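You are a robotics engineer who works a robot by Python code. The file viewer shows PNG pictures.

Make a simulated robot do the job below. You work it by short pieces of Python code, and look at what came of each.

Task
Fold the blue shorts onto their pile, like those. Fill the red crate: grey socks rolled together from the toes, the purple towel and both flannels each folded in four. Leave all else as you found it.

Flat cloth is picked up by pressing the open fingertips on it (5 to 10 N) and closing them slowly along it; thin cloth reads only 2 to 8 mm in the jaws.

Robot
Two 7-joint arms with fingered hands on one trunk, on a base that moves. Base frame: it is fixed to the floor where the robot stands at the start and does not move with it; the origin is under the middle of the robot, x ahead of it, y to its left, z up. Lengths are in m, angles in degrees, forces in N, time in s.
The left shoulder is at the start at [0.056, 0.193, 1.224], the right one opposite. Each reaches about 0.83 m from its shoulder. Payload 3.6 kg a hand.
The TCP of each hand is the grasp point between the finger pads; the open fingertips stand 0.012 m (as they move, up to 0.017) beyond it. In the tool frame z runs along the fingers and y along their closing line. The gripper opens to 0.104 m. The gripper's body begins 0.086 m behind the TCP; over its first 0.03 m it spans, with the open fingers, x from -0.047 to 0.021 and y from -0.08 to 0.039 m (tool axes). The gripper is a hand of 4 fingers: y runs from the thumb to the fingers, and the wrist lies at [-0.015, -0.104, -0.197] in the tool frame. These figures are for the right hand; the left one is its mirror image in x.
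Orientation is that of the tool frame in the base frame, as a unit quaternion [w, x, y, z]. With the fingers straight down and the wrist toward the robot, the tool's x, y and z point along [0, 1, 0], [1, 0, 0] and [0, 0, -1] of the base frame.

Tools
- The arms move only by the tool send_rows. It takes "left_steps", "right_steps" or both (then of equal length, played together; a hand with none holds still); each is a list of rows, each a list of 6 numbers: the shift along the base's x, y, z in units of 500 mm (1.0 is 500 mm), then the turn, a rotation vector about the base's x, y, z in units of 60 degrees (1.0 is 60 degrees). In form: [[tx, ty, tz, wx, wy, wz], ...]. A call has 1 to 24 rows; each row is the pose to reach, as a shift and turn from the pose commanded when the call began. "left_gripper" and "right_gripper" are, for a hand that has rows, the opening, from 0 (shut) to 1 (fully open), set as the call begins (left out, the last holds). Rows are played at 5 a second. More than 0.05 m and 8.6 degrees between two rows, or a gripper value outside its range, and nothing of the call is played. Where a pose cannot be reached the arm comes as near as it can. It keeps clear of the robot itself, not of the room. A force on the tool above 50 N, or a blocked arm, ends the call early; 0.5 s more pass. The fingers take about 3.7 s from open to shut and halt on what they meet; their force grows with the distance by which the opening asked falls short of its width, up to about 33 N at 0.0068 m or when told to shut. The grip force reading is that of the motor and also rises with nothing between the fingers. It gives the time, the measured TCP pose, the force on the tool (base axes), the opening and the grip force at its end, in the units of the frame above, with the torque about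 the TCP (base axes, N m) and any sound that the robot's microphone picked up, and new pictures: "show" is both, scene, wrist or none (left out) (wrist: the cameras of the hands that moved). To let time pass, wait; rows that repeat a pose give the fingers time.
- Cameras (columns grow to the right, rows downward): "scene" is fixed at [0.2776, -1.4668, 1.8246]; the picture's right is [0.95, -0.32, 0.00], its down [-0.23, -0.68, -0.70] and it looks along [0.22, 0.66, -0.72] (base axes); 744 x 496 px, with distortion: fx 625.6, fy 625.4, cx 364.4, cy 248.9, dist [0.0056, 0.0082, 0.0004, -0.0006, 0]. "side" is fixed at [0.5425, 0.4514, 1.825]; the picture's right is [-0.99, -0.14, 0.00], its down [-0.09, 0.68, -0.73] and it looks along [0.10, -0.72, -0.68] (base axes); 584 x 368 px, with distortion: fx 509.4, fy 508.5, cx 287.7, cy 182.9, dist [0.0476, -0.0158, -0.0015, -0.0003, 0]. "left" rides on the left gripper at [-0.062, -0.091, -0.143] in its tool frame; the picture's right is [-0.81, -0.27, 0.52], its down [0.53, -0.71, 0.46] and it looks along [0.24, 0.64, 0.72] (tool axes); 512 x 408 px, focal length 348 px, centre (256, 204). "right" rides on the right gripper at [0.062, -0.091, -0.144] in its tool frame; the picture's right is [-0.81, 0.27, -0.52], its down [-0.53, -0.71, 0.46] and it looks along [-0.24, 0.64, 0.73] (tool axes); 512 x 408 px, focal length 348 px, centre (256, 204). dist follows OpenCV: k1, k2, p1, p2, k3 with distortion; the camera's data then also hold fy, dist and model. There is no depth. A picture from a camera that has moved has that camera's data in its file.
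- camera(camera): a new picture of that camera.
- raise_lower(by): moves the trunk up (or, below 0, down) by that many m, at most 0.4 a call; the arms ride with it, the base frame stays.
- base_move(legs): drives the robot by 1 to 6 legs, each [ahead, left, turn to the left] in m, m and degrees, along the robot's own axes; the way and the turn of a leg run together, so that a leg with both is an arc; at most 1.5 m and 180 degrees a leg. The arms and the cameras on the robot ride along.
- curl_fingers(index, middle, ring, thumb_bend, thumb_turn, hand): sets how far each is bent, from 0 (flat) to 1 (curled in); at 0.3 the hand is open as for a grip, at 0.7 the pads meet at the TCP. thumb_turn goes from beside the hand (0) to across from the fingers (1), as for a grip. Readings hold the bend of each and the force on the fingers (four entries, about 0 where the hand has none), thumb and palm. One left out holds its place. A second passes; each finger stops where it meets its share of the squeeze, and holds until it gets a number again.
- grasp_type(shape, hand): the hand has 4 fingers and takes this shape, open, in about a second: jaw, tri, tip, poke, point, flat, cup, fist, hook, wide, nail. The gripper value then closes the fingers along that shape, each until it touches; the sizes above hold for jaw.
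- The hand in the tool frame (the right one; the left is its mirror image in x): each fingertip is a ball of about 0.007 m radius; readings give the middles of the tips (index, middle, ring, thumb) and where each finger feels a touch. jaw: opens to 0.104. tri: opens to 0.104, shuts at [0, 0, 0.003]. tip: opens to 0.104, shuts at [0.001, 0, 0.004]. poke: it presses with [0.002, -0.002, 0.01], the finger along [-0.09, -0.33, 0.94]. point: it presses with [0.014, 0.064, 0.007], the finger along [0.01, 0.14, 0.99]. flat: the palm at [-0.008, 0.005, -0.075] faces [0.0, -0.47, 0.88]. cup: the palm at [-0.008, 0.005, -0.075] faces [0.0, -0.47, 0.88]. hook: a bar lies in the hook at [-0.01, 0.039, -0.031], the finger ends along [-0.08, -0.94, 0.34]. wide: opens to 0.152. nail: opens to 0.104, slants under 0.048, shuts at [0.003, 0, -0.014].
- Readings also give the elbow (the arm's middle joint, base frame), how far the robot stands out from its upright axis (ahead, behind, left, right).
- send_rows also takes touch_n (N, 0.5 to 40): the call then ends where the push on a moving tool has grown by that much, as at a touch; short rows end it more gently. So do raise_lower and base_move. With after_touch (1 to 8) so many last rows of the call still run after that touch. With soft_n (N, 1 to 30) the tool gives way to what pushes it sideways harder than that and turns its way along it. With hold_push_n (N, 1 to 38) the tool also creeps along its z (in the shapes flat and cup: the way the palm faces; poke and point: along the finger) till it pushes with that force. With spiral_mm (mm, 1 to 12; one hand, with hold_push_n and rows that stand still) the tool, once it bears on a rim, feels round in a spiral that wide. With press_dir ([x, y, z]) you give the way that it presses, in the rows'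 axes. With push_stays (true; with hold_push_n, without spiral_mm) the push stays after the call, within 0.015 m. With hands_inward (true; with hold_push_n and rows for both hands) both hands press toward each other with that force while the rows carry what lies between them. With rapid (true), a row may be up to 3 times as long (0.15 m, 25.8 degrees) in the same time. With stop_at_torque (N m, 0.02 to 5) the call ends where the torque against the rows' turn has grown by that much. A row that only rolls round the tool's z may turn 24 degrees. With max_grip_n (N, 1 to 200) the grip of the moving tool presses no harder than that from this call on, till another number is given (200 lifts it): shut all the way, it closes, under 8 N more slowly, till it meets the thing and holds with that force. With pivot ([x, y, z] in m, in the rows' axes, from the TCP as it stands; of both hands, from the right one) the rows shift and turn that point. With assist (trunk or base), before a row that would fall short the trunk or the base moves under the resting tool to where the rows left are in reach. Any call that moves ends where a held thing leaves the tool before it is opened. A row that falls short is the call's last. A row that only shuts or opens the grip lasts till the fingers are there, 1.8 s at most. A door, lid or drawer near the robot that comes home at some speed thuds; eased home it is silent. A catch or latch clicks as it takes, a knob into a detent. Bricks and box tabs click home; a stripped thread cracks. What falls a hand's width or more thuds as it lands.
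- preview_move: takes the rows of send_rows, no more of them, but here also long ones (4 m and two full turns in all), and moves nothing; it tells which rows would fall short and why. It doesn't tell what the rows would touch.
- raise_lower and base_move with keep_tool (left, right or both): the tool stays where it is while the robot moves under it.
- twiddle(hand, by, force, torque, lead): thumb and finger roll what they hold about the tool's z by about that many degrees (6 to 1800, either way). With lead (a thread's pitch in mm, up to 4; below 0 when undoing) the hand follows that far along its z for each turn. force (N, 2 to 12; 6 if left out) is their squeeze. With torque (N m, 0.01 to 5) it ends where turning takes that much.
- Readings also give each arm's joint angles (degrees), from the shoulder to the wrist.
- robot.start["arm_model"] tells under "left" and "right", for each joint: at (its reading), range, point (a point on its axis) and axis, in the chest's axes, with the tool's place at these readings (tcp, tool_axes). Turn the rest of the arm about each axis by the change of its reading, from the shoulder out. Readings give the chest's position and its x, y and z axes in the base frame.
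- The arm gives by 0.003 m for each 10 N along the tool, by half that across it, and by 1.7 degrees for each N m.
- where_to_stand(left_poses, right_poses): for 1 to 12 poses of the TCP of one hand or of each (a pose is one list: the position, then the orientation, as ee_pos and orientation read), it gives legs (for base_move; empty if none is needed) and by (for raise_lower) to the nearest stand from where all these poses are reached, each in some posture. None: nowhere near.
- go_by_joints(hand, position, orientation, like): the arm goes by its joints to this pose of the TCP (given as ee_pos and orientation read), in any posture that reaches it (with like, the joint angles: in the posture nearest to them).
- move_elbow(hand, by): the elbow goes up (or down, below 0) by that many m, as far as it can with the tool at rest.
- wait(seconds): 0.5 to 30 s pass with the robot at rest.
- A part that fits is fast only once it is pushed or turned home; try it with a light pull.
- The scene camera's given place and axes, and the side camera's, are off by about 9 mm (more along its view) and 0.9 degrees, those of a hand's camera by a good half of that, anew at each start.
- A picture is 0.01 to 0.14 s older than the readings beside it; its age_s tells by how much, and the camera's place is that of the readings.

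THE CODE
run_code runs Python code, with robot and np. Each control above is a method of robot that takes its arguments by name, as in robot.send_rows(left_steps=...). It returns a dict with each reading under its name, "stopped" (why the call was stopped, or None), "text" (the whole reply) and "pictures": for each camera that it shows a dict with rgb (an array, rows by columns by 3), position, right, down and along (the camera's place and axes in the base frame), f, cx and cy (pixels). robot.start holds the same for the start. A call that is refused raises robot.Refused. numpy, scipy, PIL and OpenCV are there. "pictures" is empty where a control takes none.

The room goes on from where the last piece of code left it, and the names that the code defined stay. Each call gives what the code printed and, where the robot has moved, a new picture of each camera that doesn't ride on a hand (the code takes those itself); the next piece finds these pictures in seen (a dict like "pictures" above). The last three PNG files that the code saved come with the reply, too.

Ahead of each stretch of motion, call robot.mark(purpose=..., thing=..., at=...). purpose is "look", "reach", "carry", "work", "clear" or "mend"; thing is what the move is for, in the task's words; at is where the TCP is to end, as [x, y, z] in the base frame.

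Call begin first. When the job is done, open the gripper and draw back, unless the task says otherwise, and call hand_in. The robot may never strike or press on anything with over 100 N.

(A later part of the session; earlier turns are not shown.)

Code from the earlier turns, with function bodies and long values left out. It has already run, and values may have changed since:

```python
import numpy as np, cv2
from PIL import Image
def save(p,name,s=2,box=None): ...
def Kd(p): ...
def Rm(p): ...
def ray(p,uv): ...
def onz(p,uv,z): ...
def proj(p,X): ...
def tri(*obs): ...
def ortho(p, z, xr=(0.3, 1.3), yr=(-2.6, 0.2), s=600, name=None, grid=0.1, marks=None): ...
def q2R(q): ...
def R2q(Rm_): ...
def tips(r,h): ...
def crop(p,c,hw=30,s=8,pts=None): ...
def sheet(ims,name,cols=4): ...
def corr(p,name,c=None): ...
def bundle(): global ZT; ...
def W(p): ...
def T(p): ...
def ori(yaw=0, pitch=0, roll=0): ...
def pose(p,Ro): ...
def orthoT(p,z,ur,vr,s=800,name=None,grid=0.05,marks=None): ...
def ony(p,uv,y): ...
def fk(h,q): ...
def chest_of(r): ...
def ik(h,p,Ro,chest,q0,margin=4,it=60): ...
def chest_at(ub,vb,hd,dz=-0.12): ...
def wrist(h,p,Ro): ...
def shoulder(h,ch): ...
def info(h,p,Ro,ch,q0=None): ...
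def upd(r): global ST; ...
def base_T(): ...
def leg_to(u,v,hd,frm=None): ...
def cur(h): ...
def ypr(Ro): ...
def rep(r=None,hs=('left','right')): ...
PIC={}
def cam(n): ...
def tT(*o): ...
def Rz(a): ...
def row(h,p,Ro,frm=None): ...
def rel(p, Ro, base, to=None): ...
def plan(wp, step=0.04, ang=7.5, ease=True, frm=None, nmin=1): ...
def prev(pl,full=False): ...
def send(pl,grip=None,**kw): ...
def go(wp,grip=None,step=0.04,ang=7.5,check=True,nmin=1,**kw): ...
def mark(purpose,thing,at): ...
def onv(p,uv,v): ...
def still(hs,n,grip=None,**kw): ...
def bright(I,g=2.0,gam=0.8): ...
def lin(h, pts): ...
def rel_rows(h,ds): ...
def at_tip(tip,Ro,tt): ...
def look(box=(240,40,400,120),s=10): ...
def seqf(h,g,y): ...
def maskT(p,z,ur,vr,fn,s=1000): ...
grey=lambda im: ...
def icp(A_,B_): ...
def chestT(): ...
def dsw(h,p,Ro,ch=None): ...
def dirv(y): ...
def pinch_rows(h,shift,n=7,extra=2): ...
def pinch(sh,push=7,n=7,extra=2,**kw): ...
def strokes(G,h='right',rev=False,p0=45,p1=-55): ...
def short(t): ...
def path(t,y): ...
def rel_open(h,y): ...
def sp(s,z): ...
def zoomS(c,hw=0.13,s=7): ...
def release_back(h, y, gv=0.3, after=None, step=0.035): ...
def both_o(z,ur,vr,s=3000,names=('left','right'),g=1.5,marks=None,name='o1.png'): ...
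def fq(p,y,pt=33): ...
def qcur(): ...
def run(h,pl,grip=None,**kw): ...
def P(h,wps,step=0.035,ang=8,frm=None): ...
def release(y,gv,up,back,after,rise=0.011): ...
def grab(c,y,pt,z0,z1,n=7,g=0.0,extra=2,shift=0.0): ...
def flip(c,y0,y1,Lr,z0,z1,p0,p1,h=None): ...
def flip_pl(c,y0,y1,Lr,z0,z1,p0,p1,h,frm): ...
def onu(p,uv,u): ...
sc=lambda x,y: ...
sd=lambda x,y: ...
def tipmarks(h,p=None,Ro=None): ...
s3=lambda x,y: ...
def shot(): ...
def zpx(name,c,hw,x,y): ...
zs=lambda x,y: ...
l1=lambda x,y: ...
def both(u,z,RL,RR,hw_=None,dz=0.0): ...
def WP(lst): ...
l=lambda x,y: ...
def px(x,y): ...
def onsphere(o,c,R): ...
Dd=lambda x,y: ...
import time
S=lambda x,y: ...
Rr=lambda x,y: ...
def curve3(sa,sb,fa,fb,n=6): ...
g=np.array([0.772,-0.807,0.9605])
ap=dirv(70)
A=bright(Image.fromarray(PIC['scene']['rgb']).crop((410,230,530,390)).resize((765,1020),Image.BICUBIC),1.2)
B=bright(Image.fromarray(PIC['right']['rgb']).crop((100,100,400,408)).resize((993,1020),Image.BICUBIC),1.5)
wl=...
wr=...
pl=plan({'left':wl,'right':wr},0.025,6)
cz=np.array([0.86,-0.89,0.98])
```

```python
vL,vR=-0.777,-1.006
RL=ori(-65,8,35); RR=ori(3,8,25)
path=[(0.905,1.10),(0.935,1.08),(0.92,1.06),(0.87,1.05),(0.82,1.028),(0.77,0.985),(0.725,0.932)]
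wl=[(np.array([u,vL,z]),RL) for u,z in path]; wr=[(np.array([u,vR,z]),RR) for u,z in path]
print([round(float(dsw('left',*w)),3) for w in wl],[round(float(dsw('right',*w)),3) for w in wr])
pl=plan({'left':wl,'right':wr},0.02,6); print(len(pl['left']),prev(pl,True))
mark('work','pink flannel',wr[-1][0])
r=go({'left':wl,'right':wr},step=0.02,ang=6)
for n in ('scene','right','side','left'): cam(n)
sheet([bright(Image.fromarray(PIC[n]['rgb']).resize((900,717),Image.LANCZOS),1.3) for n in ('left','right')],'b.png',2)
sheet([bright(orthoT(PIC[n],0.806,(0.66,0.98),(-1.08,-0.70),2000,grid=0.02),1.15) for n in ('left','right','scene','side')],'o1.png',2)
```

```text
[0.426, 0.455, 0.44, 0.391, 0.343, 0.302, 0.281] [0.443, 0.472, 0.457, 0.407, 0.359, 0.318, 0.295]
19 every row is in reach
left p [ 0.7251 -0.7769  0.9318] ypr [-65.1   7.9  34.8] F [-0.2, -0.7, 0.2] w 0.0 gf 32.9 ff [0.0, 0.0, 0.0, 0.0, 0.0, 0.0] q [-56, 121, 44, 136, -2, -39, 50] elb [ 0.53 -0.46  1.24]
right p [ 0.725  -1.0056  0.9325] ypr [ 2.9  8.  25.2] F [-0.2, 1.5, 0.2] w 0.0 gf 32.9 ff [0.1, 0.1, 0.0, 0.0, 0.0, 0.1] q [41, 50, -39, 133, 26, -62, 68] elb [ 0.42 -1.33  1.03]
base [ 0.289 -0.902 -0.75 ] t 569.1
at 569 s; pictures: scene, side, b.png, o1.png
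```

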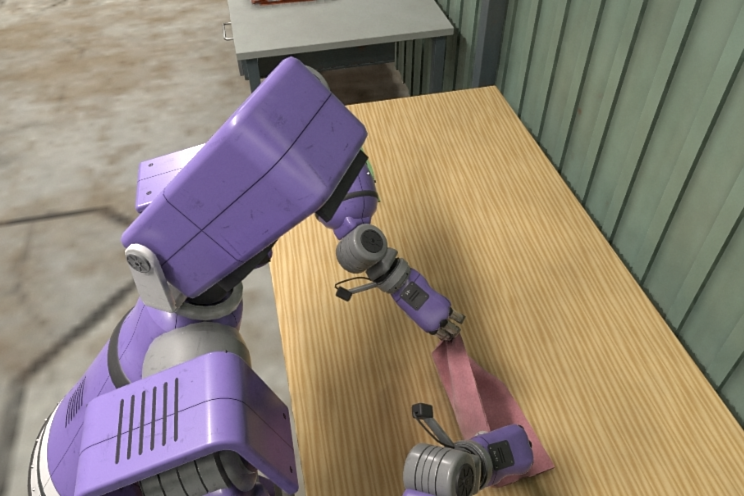

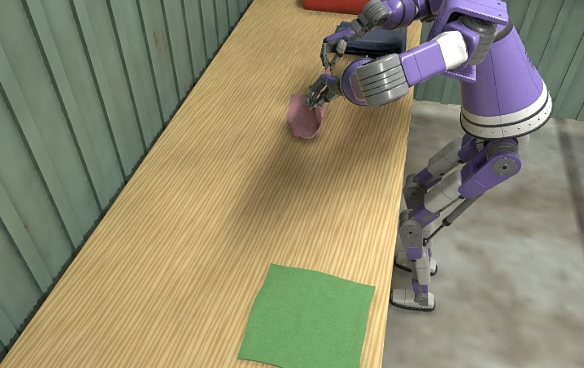

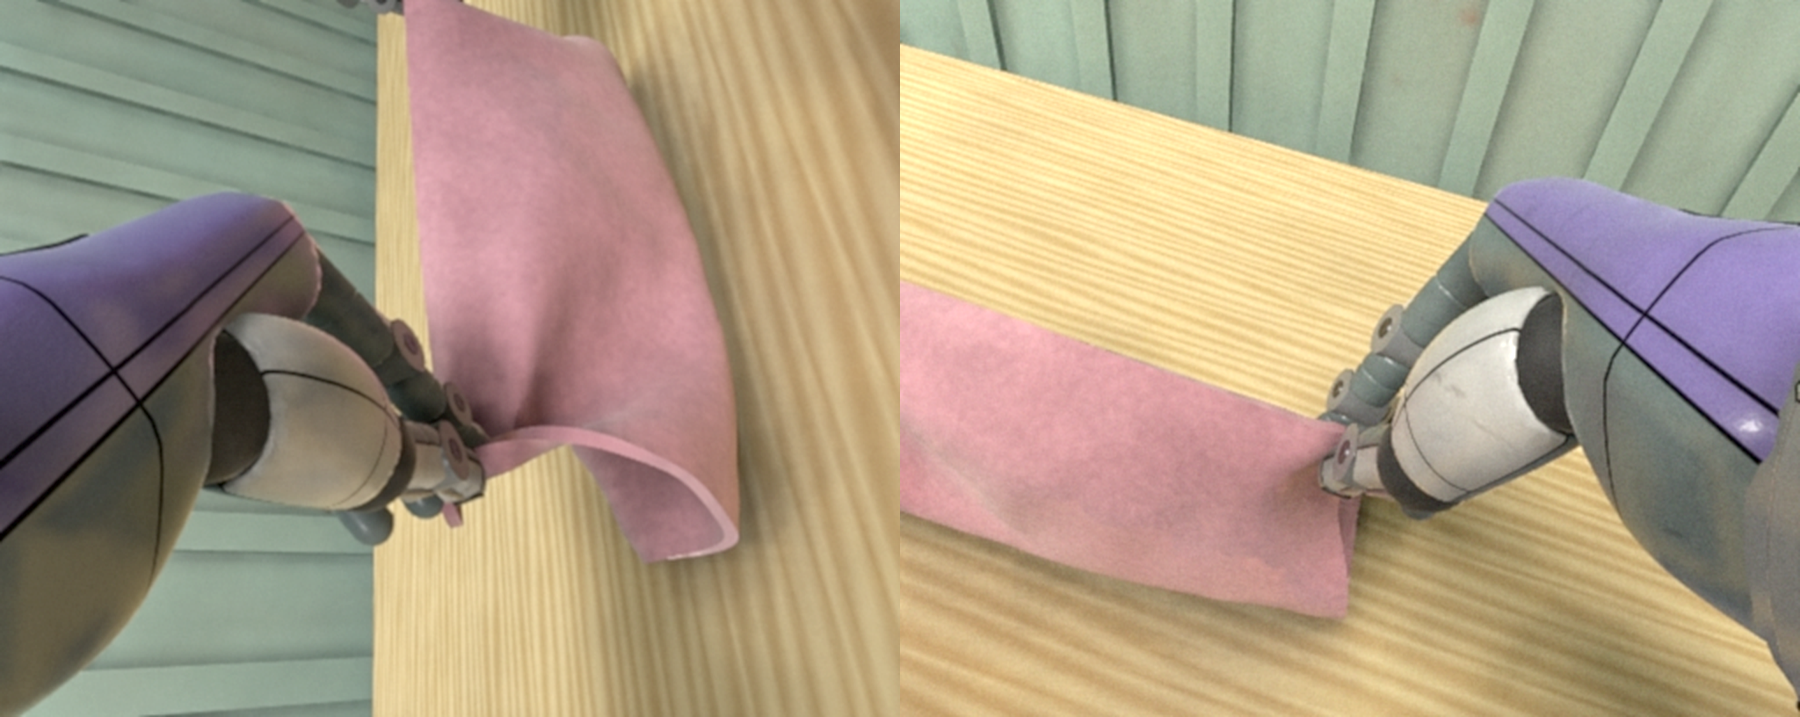

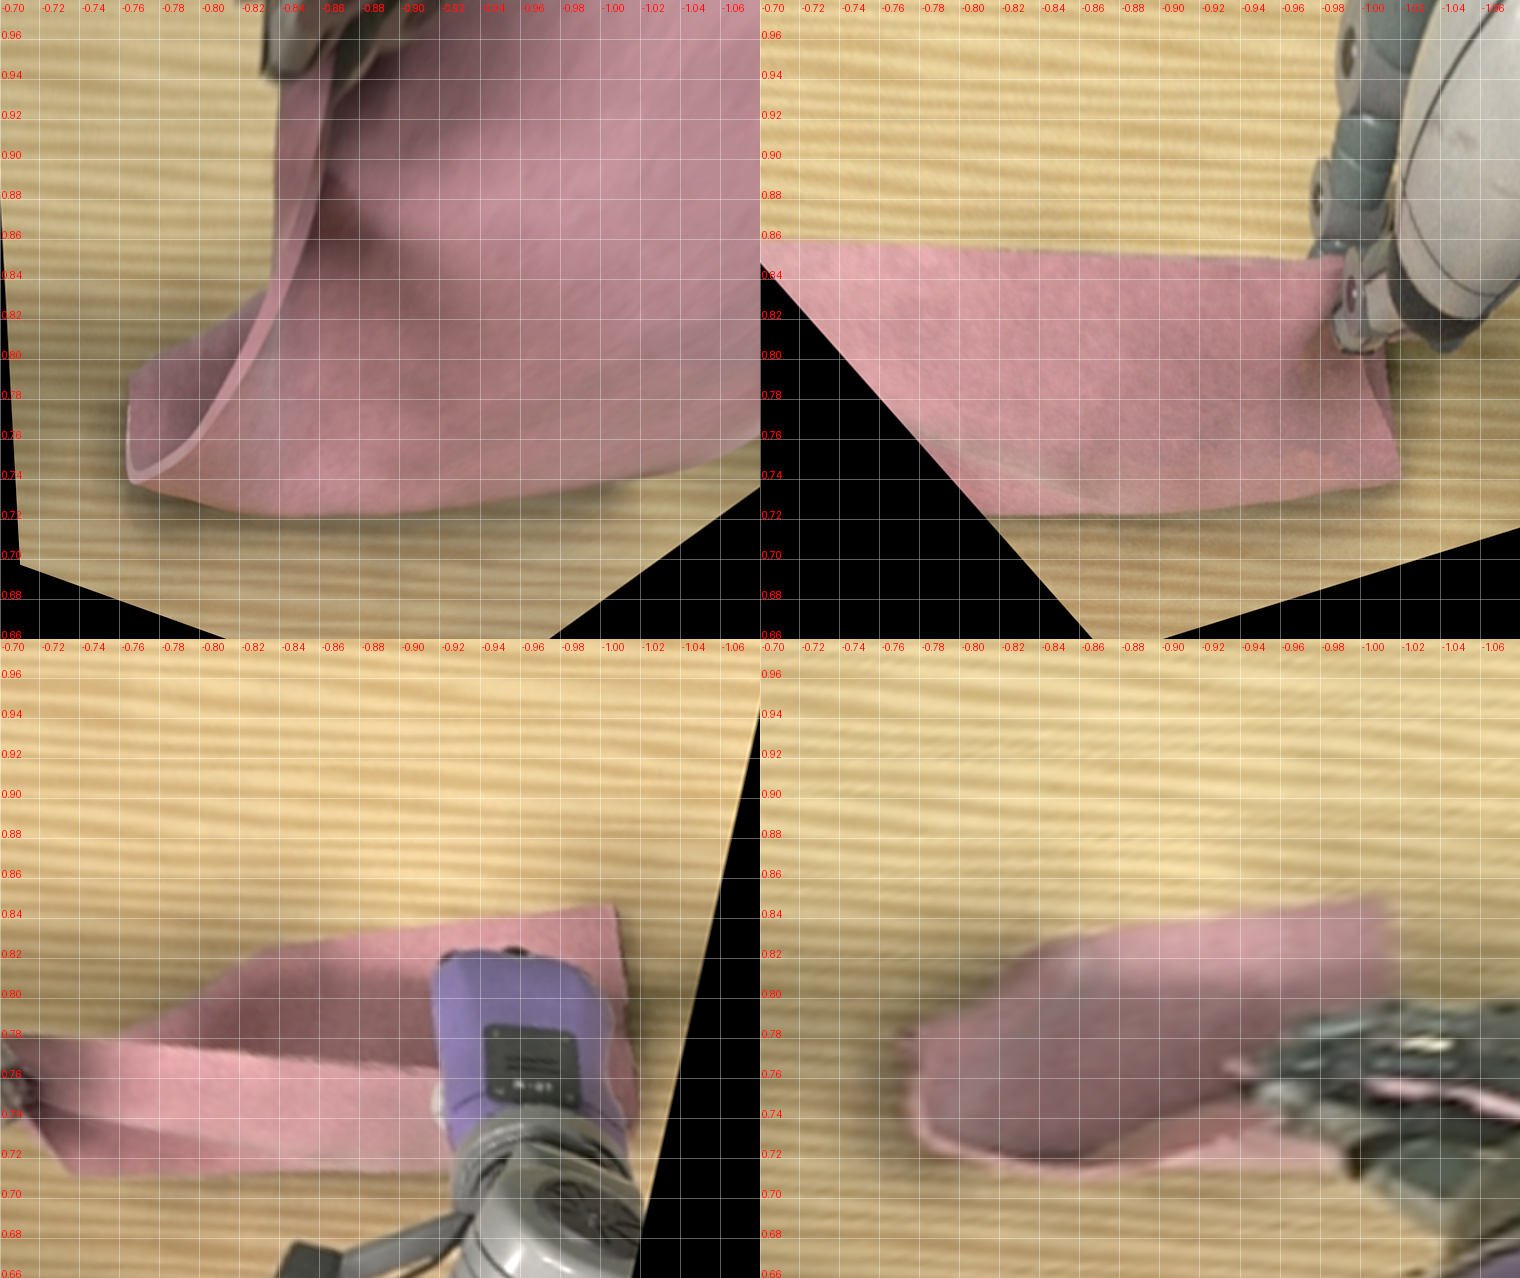

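```python
vL,vR=-0.778,-1.005
RL=ori(-70,6,32); RR=ori(3,3,25)
path=[(0.73,1.0),(0.728,1.06),(0.728,1.082),(0.742,1.064),(0.785,1.052),(0.835,1.025),(0.875,0.98),(0.90,0.93)]
wl=[(np.array([u,vL,z]),RL) for u,z in path]; wr=[(np.array([u,vR,z]),RR) for u,z in path]
print([round(float(dsw('left',*w)),3) for w in wl],[round(float(dsw('right',*w)),3) for w in wr])
pl=plan({'left':wl,'right':wr},0.02,6); print(len(pl['left']),prev(pl,True))
mark('mend','pink flannel',wr[-1][0])
r=go({'left':wl,'right':wr},step=0.02,ang=6)
for n in ('scene','right','side','left'): cam(n)
sheet([bright(Image.fromarray(PIC[n]['rgb']).resize((900,717),Image.LANCZOS),1.3) for n in ('left','right')],'b.png',2)
sheet([bright(orthoT(PIC[n],0.806,(0.66,0.98),(-1.08,-0.70),2000,grid=0.02),1.15) for n in ('left','right','scene','side')],'o1.png',2)
```

```text
[0.273, 0.264, 0.265, 0.278, 0.321, 0.373, 0.419, 0.456] [0.29, 0.282, 0.283, 0.296, 0.339, 0.39, 0.436, 0.472]
21 every row is in reach
left p [ 0.9    -0.7779  0.9303] ypr [-69.8   5.9  32.1] F [-0.3, 0.3, 0.1] w 0.0 gf 32.7 ff [0.0, 0.0, 0.1, 0.0, 0.1, 0.0] q [-55, 141, 45, 93, 28, -7, 34] elb [ 0.6  -0.54  1.26]
right p [ 0.8997 -1.0054  0.9296] ypr [ 3.   3.2 25. ] F [0.1, 1.1, 0.3] w 0.0 gf 33.2 ff [0.1, 0.0, 0.0, 0.0, 0.0, 0.1] q [67, 32, -43, 88, 47, -58, 42] elb [ 0.54 -1.25  1.05]
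base [ 0.289 -0.902 -0.75 ] t 573.9
at 574 s; pictures: scene, side, b.png, o1.png
```

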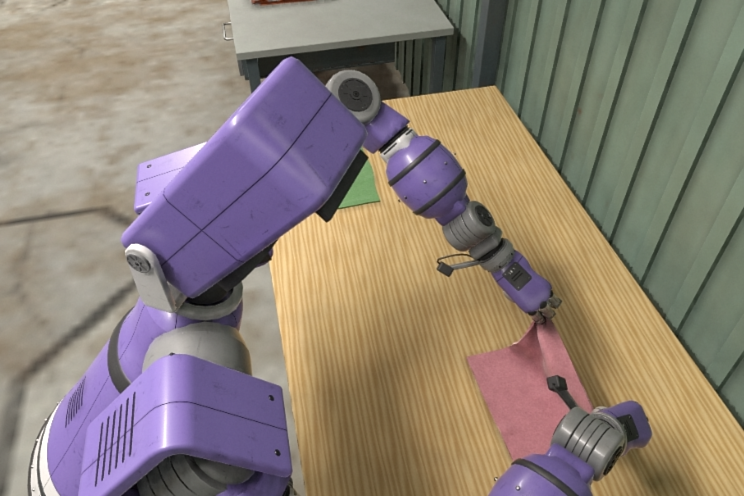

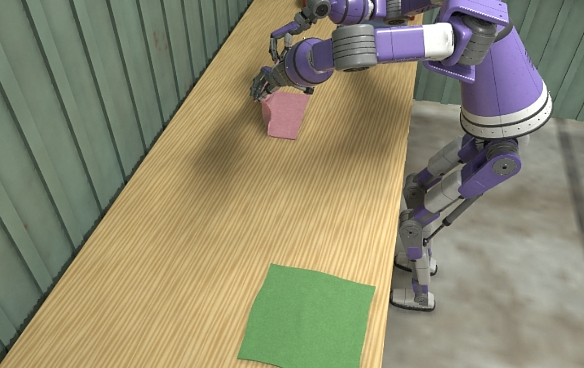

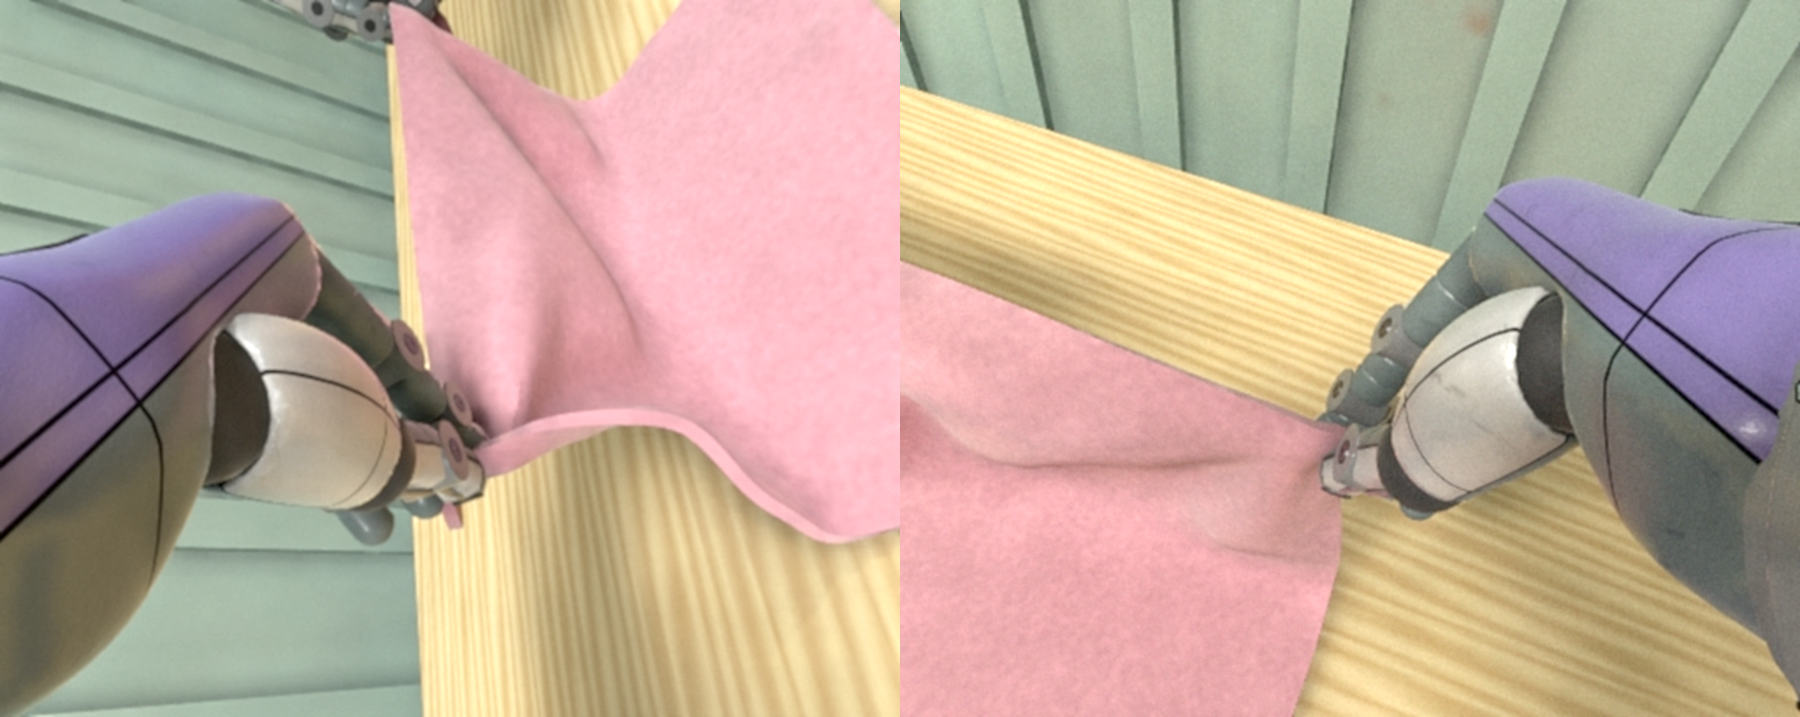

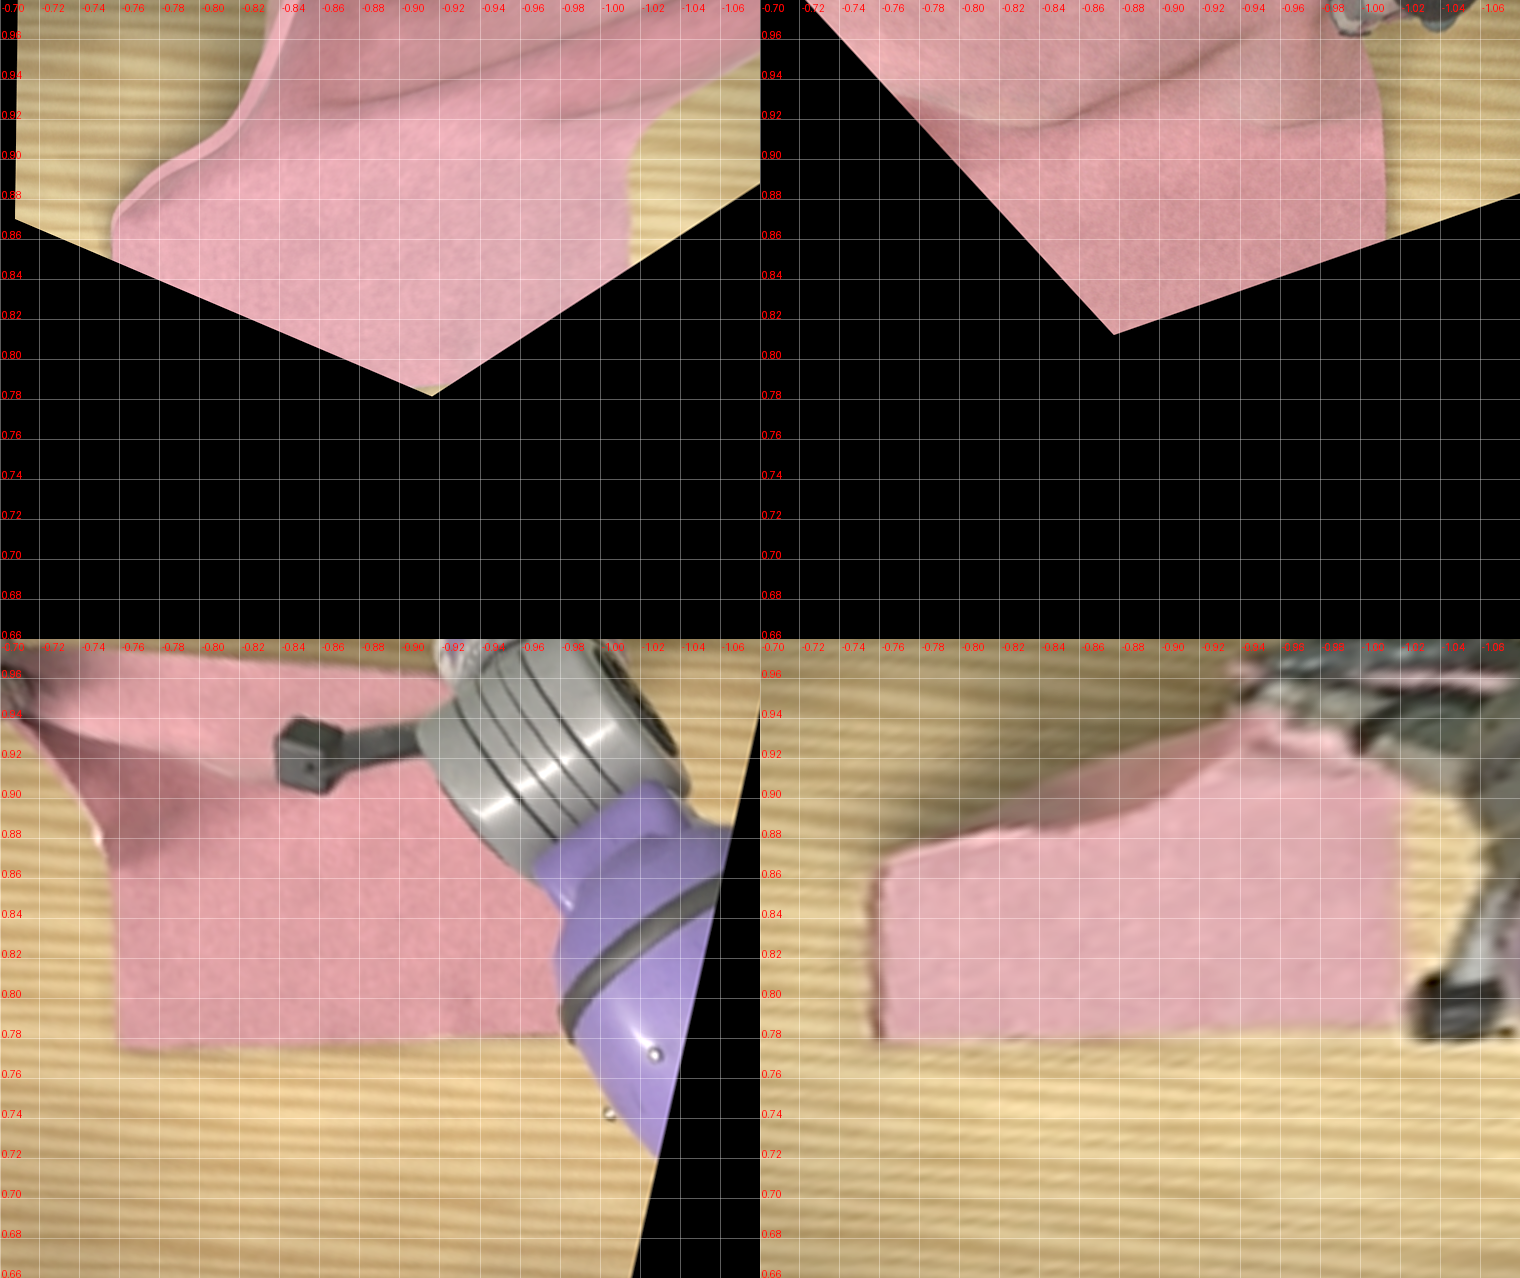

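```python
path=[(0.865,0.916),(0.83,0.892),(0.806,0.858),(0.797,0.829)]
wl=[(np.array([u-0.003,-0.7765,z]),ori(-70,6,ro)) for (u,z),ro in zip(path,(34,36,38,38))]
wr=[(np.array([u+0.004,-1.0035,z]),ori(3,pt,ro)) for (u,z),pt,ro in zip(path,(12,21,28,32),(23,20,18,16))]
print([round(float(dsw('left',*w)),3) for w in wl],[round(float(dsw('right',*w)),3) for w in wr])
mark('work','pink flannel',wr[-1][0])
r=go({'left':wl,'right':wr},step=0.02,ang=6)
for n in ('scene','right','side','left'): cam(n)
sheet([bright(Image.fromarray(PIC[n]['rgb']).resize((900,717),Image.LANCZOS),1.3) for n in ('left','right')],'b.png',2)
sheet([bright(orthoT(PIC[n],0.808,(0.70,0.98),(-1.08,-0.70),2000,grid=0.02),1.15) for n in ('left','right','scene','side')],'o1.png',2)
```

```text
[0.42, 0.394, 0.387, 0.397] [0.425, 0.39, 0.388, 0.404]
left p [ 0.7948 -0.7756  0.8285] ypr [-69.9   6.2  38. ] F [-0.2, -0.3, 1.0] w 0.0 gf 32.5 ff [0.1, 0.0, 0.0, 0.1, 0.0, 0.0] q [-67, 139, 38, 108, -30, -33, 78] elb [ 0.59 -0.52  1.21]
right p [ 0.8011 -1.0032  0.8294] ypr [ 3.4 31.9 16. ] F [-0.5, 0.8, 0.8] w 0.0 gf 33.5 ff [0.1, 0.0, 0.1, 0.1, 0.0, 0.1] q [26, 28, -35, 107, -25, -36, 71] elb [ 0.38 -1.23  0.94]
base [ 0.289 -0.902 -0.85 ] t 577.0
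at 577 s; pictures: scene, side, b.png, o1.png
```

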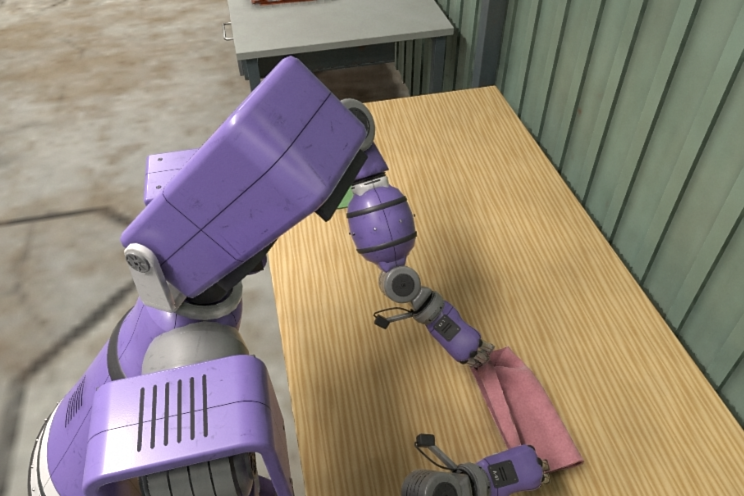

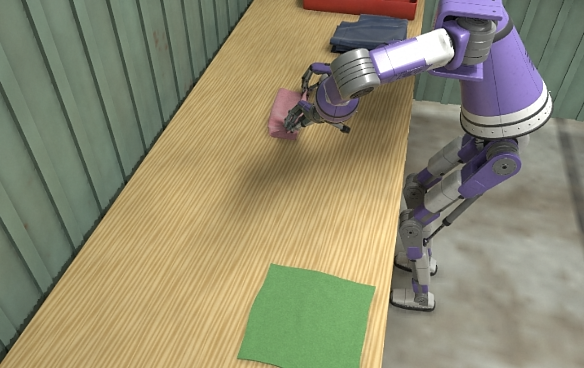

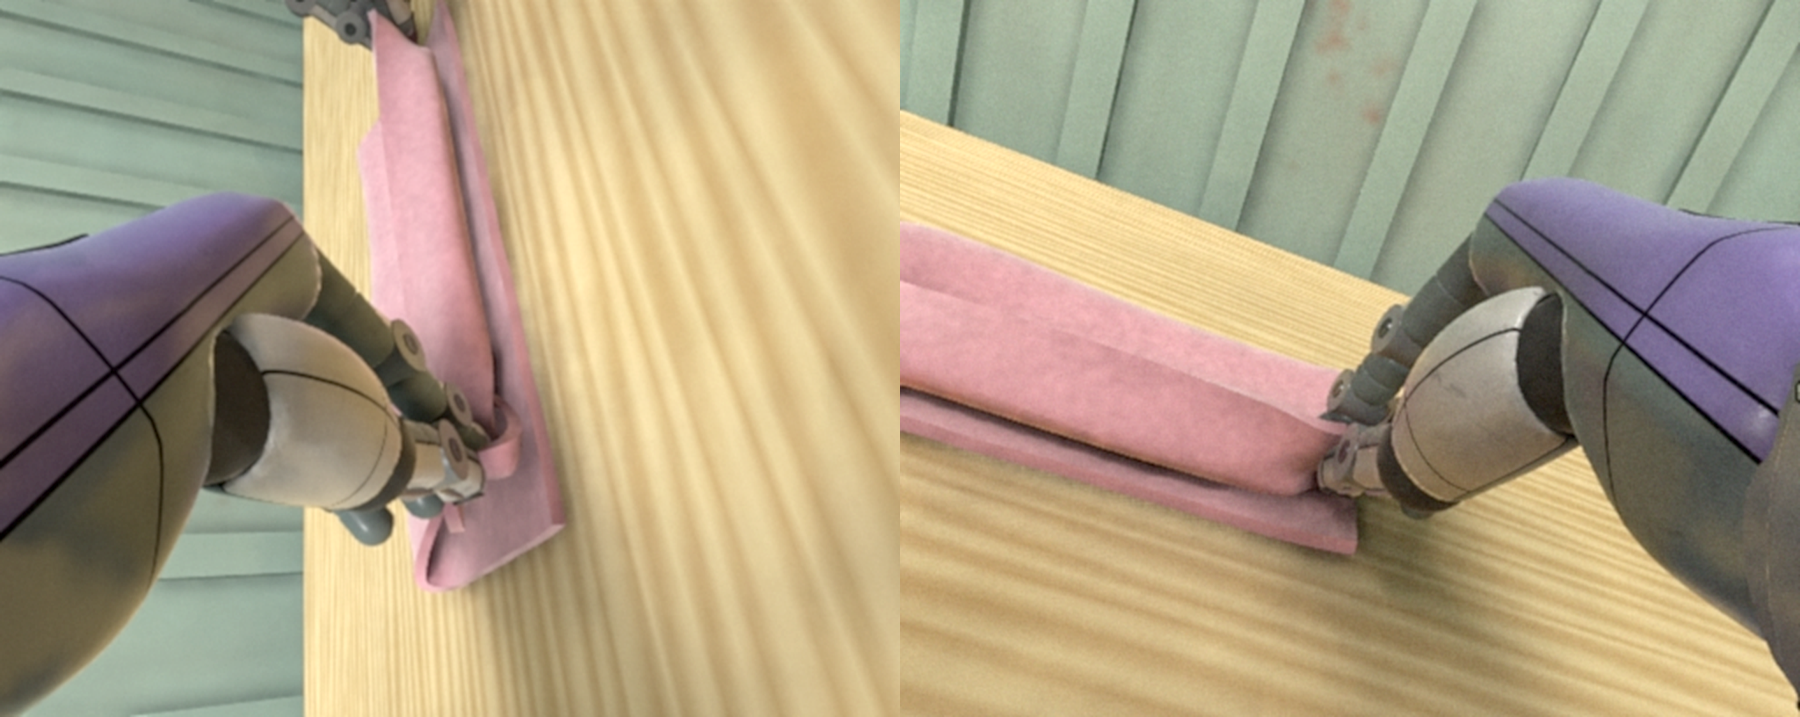

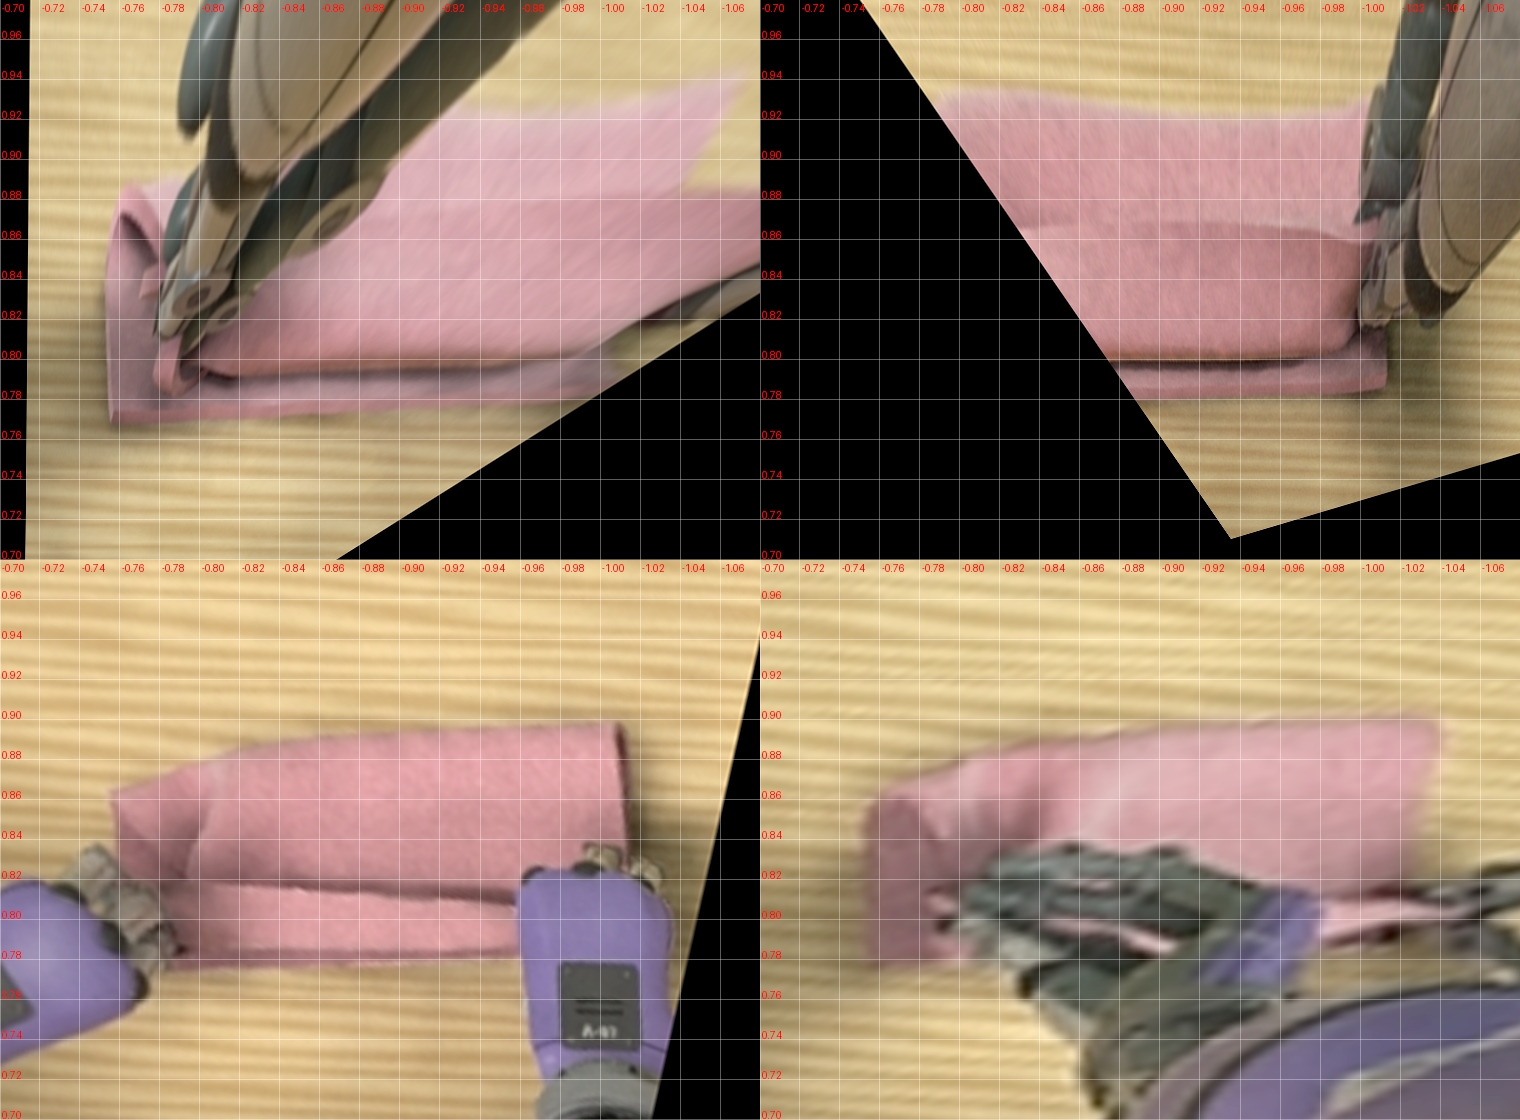

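```python
for pl_,pr_ in ((ori(-70,6,35),ori(3,10,16)),(ori(-70,6,25),ori(3,0,10)),(ori(-65,6,42),ori(3,22,10))):
    print(dsw('left',np.array([1.02,-0.772,0.825]),pl_),dsw('right',np.array([1.03,-0.998,0.825]),pr_))
path=[(0.81,0.86),(0.85,0.905),(0.91,0.925),(0.975,0.89),(1.02,0.83)]
wl=[(np.array([u-0.003,-0.775,z]),ori(-68,6,40)) for (u,z) in path]
wr=[(np.array([u+0.004,-1.002,z]),ori(3,pt,14)) for (u,z),pt in zip(path,(28,22,18,18,20))]
print(prev(plan({'left':wl,'right':wr},0.025,6),True))
```

```text
0.5993202262268625 0.6087858159816837
0.6197611841606027 0.6297774405201826
0.5824705648365418 0.5896033617672102
left hand would fall short: row 10, 11, 12, 13, 14 (row 10: joint 1, 2 at its end (1 is at the shoulder); short by 0.007 m and 0.0 degrees; another posture of the arm reaches the last pose; with assist the robot looks for a place from which the rows are in reach)
at 577 s; pictures: scene, side
```

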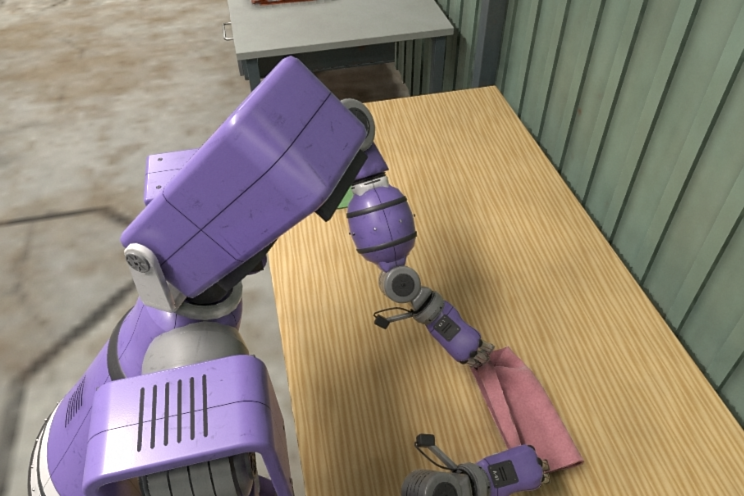

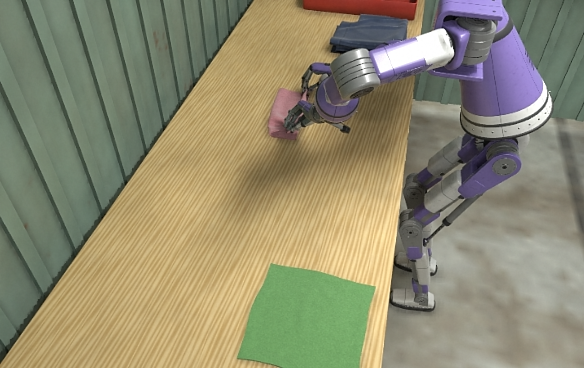

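```python
mark('mend','pink flannel',[1.02,-1.0,0.83])
r=upd(robot.move_elbow(hand='left',by=-0.17)); rep(r,['left']); print(r['text'][:200])
r=upd(robot.raise_lower(by=-0.075,keep_tool='both')); rep(r,['left','right']); print(r.get('stopped'))
wl=[(np.array([u-0.003,-0.775,z]),ori(-70,6,ro)) for (u,z),ro in zip(path,(38,35,30,27,25))]
wr=[(np.array([u+0.004,-1.002,z]),ori(3,pt,ro)) for (u,z),pt,ro in zip(path,(27,18,10,5,3),(16,16,14,12,10))]
print(dsw('left',*wl[-1]),dsw('right',*wr[-1]))
print(prev(plan({'left':wl,'right':wr},0.025,6),True))
```

```text
left p [ 0.7947 -0.7756  0.8285] ypr [-69.9   6.2  38. ] F [-0.2, -0.6, 0.8] w 0.0 gf 33.3 ff [0.0, 0.0, 0.0, 0.1, 0.0, 0.1] q [-67, 139, 38, 109, -30, -33, 78] elb [ 0.59 -0.52  1.21]
base [ 0.289 -0.902 -0.85 ] t 577.5 
time: 577.5
left_ee_pos: [0.707, -0.8563, 0.8285]
left_orientation: [0.011, 0.939, 0.097, 0.329]
left_wrist_force: [-0.2, -0.6, 0.8]
left_torque: [-0.05, 0.0, -0.02]
left_grip_width: 0.0
left_gripper_
left p [ 0.7941 -0.7755  0.8292] ypr [-69.9   6.2  38. ] F [0.1, -0.6, 0.9] w 0.0 gf 32.9 ff [0.0, 0.0, 0.0, 0.0, 0.1, 0.0] q [-42, 135, 31, 123, -19, -34, 71] elb [ 0.59 -0.5   1.19]
right p [ 0.8016 -1.0037  0.8298] ypr [ 3.2 32.  15.9] F [0.1, 0.7, 0.6] w 0.0 gf 32.8 ff [0.0, 0.1, 0.0, 0.1, 0.1, 0.0] q [35, 33, -34, 124, -15, -51, 64] elb [ 0.4  -1.25  0.88]
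base [ 0.289 -0.902 -0.75 ] t 579.4 
None
0.5720494038240416 0.5731045826165937
left hand would fall short: row 13, 14 (row 13: joint 1, 2 at its end (1 is at the shoulder); short by 0.025 m and 1.0 degrees; another posture of the arm reaches the last pose; with assist the robot looks for a place from which the rows are in reach)
at 579 s; pictures: scene, side
```

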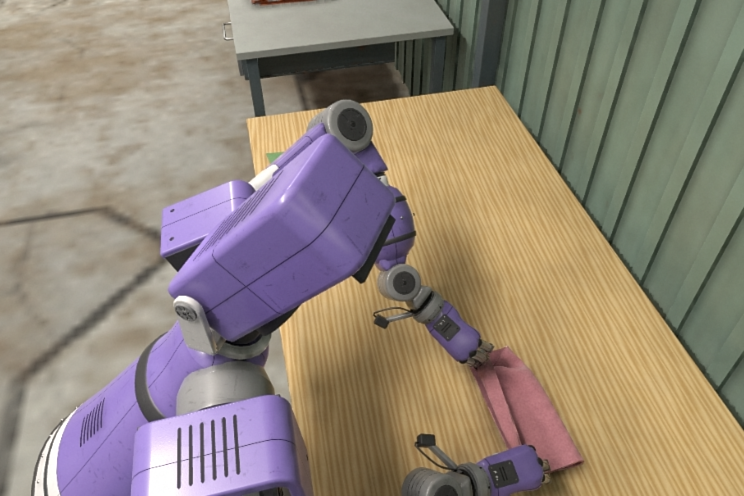

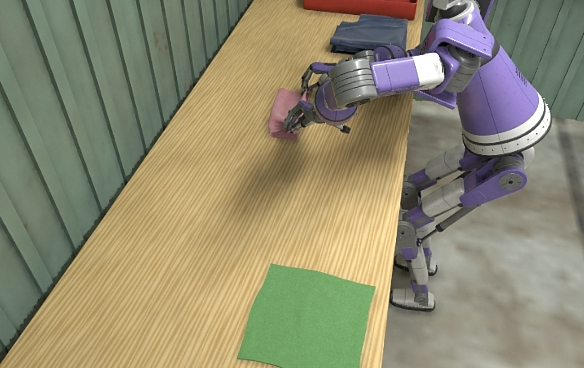

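```python
for yl,pt,ro in ((-70,6,38),(-60,6,40),(-55,15,38),(-70,20,40)):
    wl=[(np.array([u-0.003,-0.775,z]),ori(-70+(yl+70)*f,6+(pt-6)*f,38+(ro-38)*f)) for (u,z),f in zip(path,(0.1,0.3,0.6,0.85,1))]
    print(yl,pt,ro,round(dsw('left',*wl[-1]),3),prev(plan({'left':wl,'right':wr},0.025,6),True)[:160])
```

```text
-70 6 38 0.543 left hand would fall short: row 11, 14 (row 11: joint 2 at its end (1 is at the shoulder); short by 0.008 m and 0.0 degrees; another posture of the arm reaches 
-60 6 40 0.528 left hand would fall short: row 13, 14 (row 13: joint 1, 2 at its end (1 is at the shoulder); short by 0.005 m and 0.0 degrees; another posture of the arm reach
-55 15 38 0.528 left hand would fall short: row 14 (row 14: joint 1, 2 at its end (1 is at the shoulder); short by 0.007 m and 0.0 degrees; another posture of the arm reaches t
-70 20 40 0.558 left hand would fall short: row 14 (row 14: joint 1, 2 at its end (1 is at the shoulder); short by 0.013 m and 0.0 degrees; another posture of the arm reaches t
at 579 s; pictures: scene, side
```

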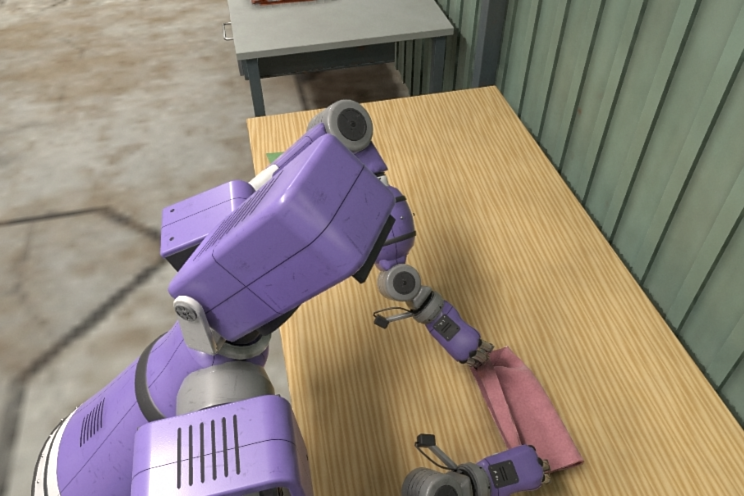

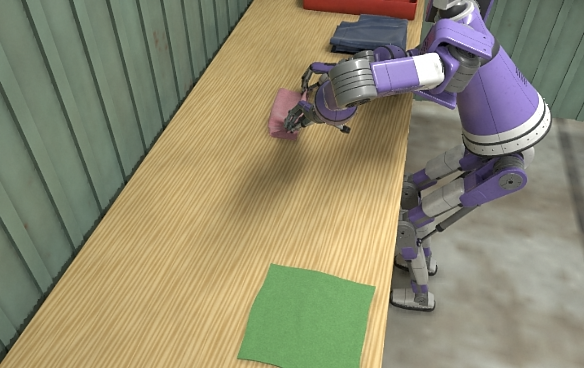

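```python
path=[(0.81,0.86),(0.85,0.905),(0.91,0.922),(0.972,0.888),(1.014,0.832)]
wl=[(np.array([u-0.004,-0.774,z]),ori(-70+12*f,6+4*f,38+7*f)) for (u,z),f in zip(path,(0.1,0.3,0.7,0.95,1))]
wr=[(np.array([u+0.008,-1.001,z]),ori(3,pt,ro)) for (u,z),pt,ro in zip(path,(27,18,10,5,3),(16,16,14,12,10))]
pl=plan({'left':wl,'right':wr},0.022,6); t=prev(pl,True); print(t[:300])
if 'every row' in t or 'short by 0.00' in t:
    r=send(pl); rep(r,['left','right'])
    for n in ('scene','right','side','left'): cam(n)
    sheet([bright(Image.fromarray(PIC[n]['rgb']).resize((900,717),Image.LANCZOS),1.3) for n in ('left','right')],'b.png',2)
    sheet([bright(orthoT(PIC[n],0.808,(0.74,1.08),(-1.08,-0.70),2000,grid=0.02),1.15) for n in ('scene','side')],'o1.png',2)
```

```text
every row is in reach
left p [ 1.0089 -0.7732  0.8321] ypr [-58.4   9.9  44.8] F [0.1, 0.0, 0.0] w 0.0 gf 32.8 ff [0.0, 0.1, 0.1, 0.1, 0.0, 0.0] q [-66, 147, 65, 75, 7, -16, 40] elb [ 0.64 -0.57  1.1 ]
right p [ 1.021  -1.0008  0.8318] ypr [ 2.8  3.2 10.1] F [-0.6, 1.2, 0.4] w 0.0 gf 33.0 ff [0.1, 0.1, 0.1, 0.0, 0.1, 0.0] q [89, 11, -41, 50, 35, -56, 23] elb [ 0.63 -1.14  1.01]
base [ 0.289 -0.902 -0.75 ] t 582.9
at 583 s; pictures: scene, side, b.png, o1.png
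```

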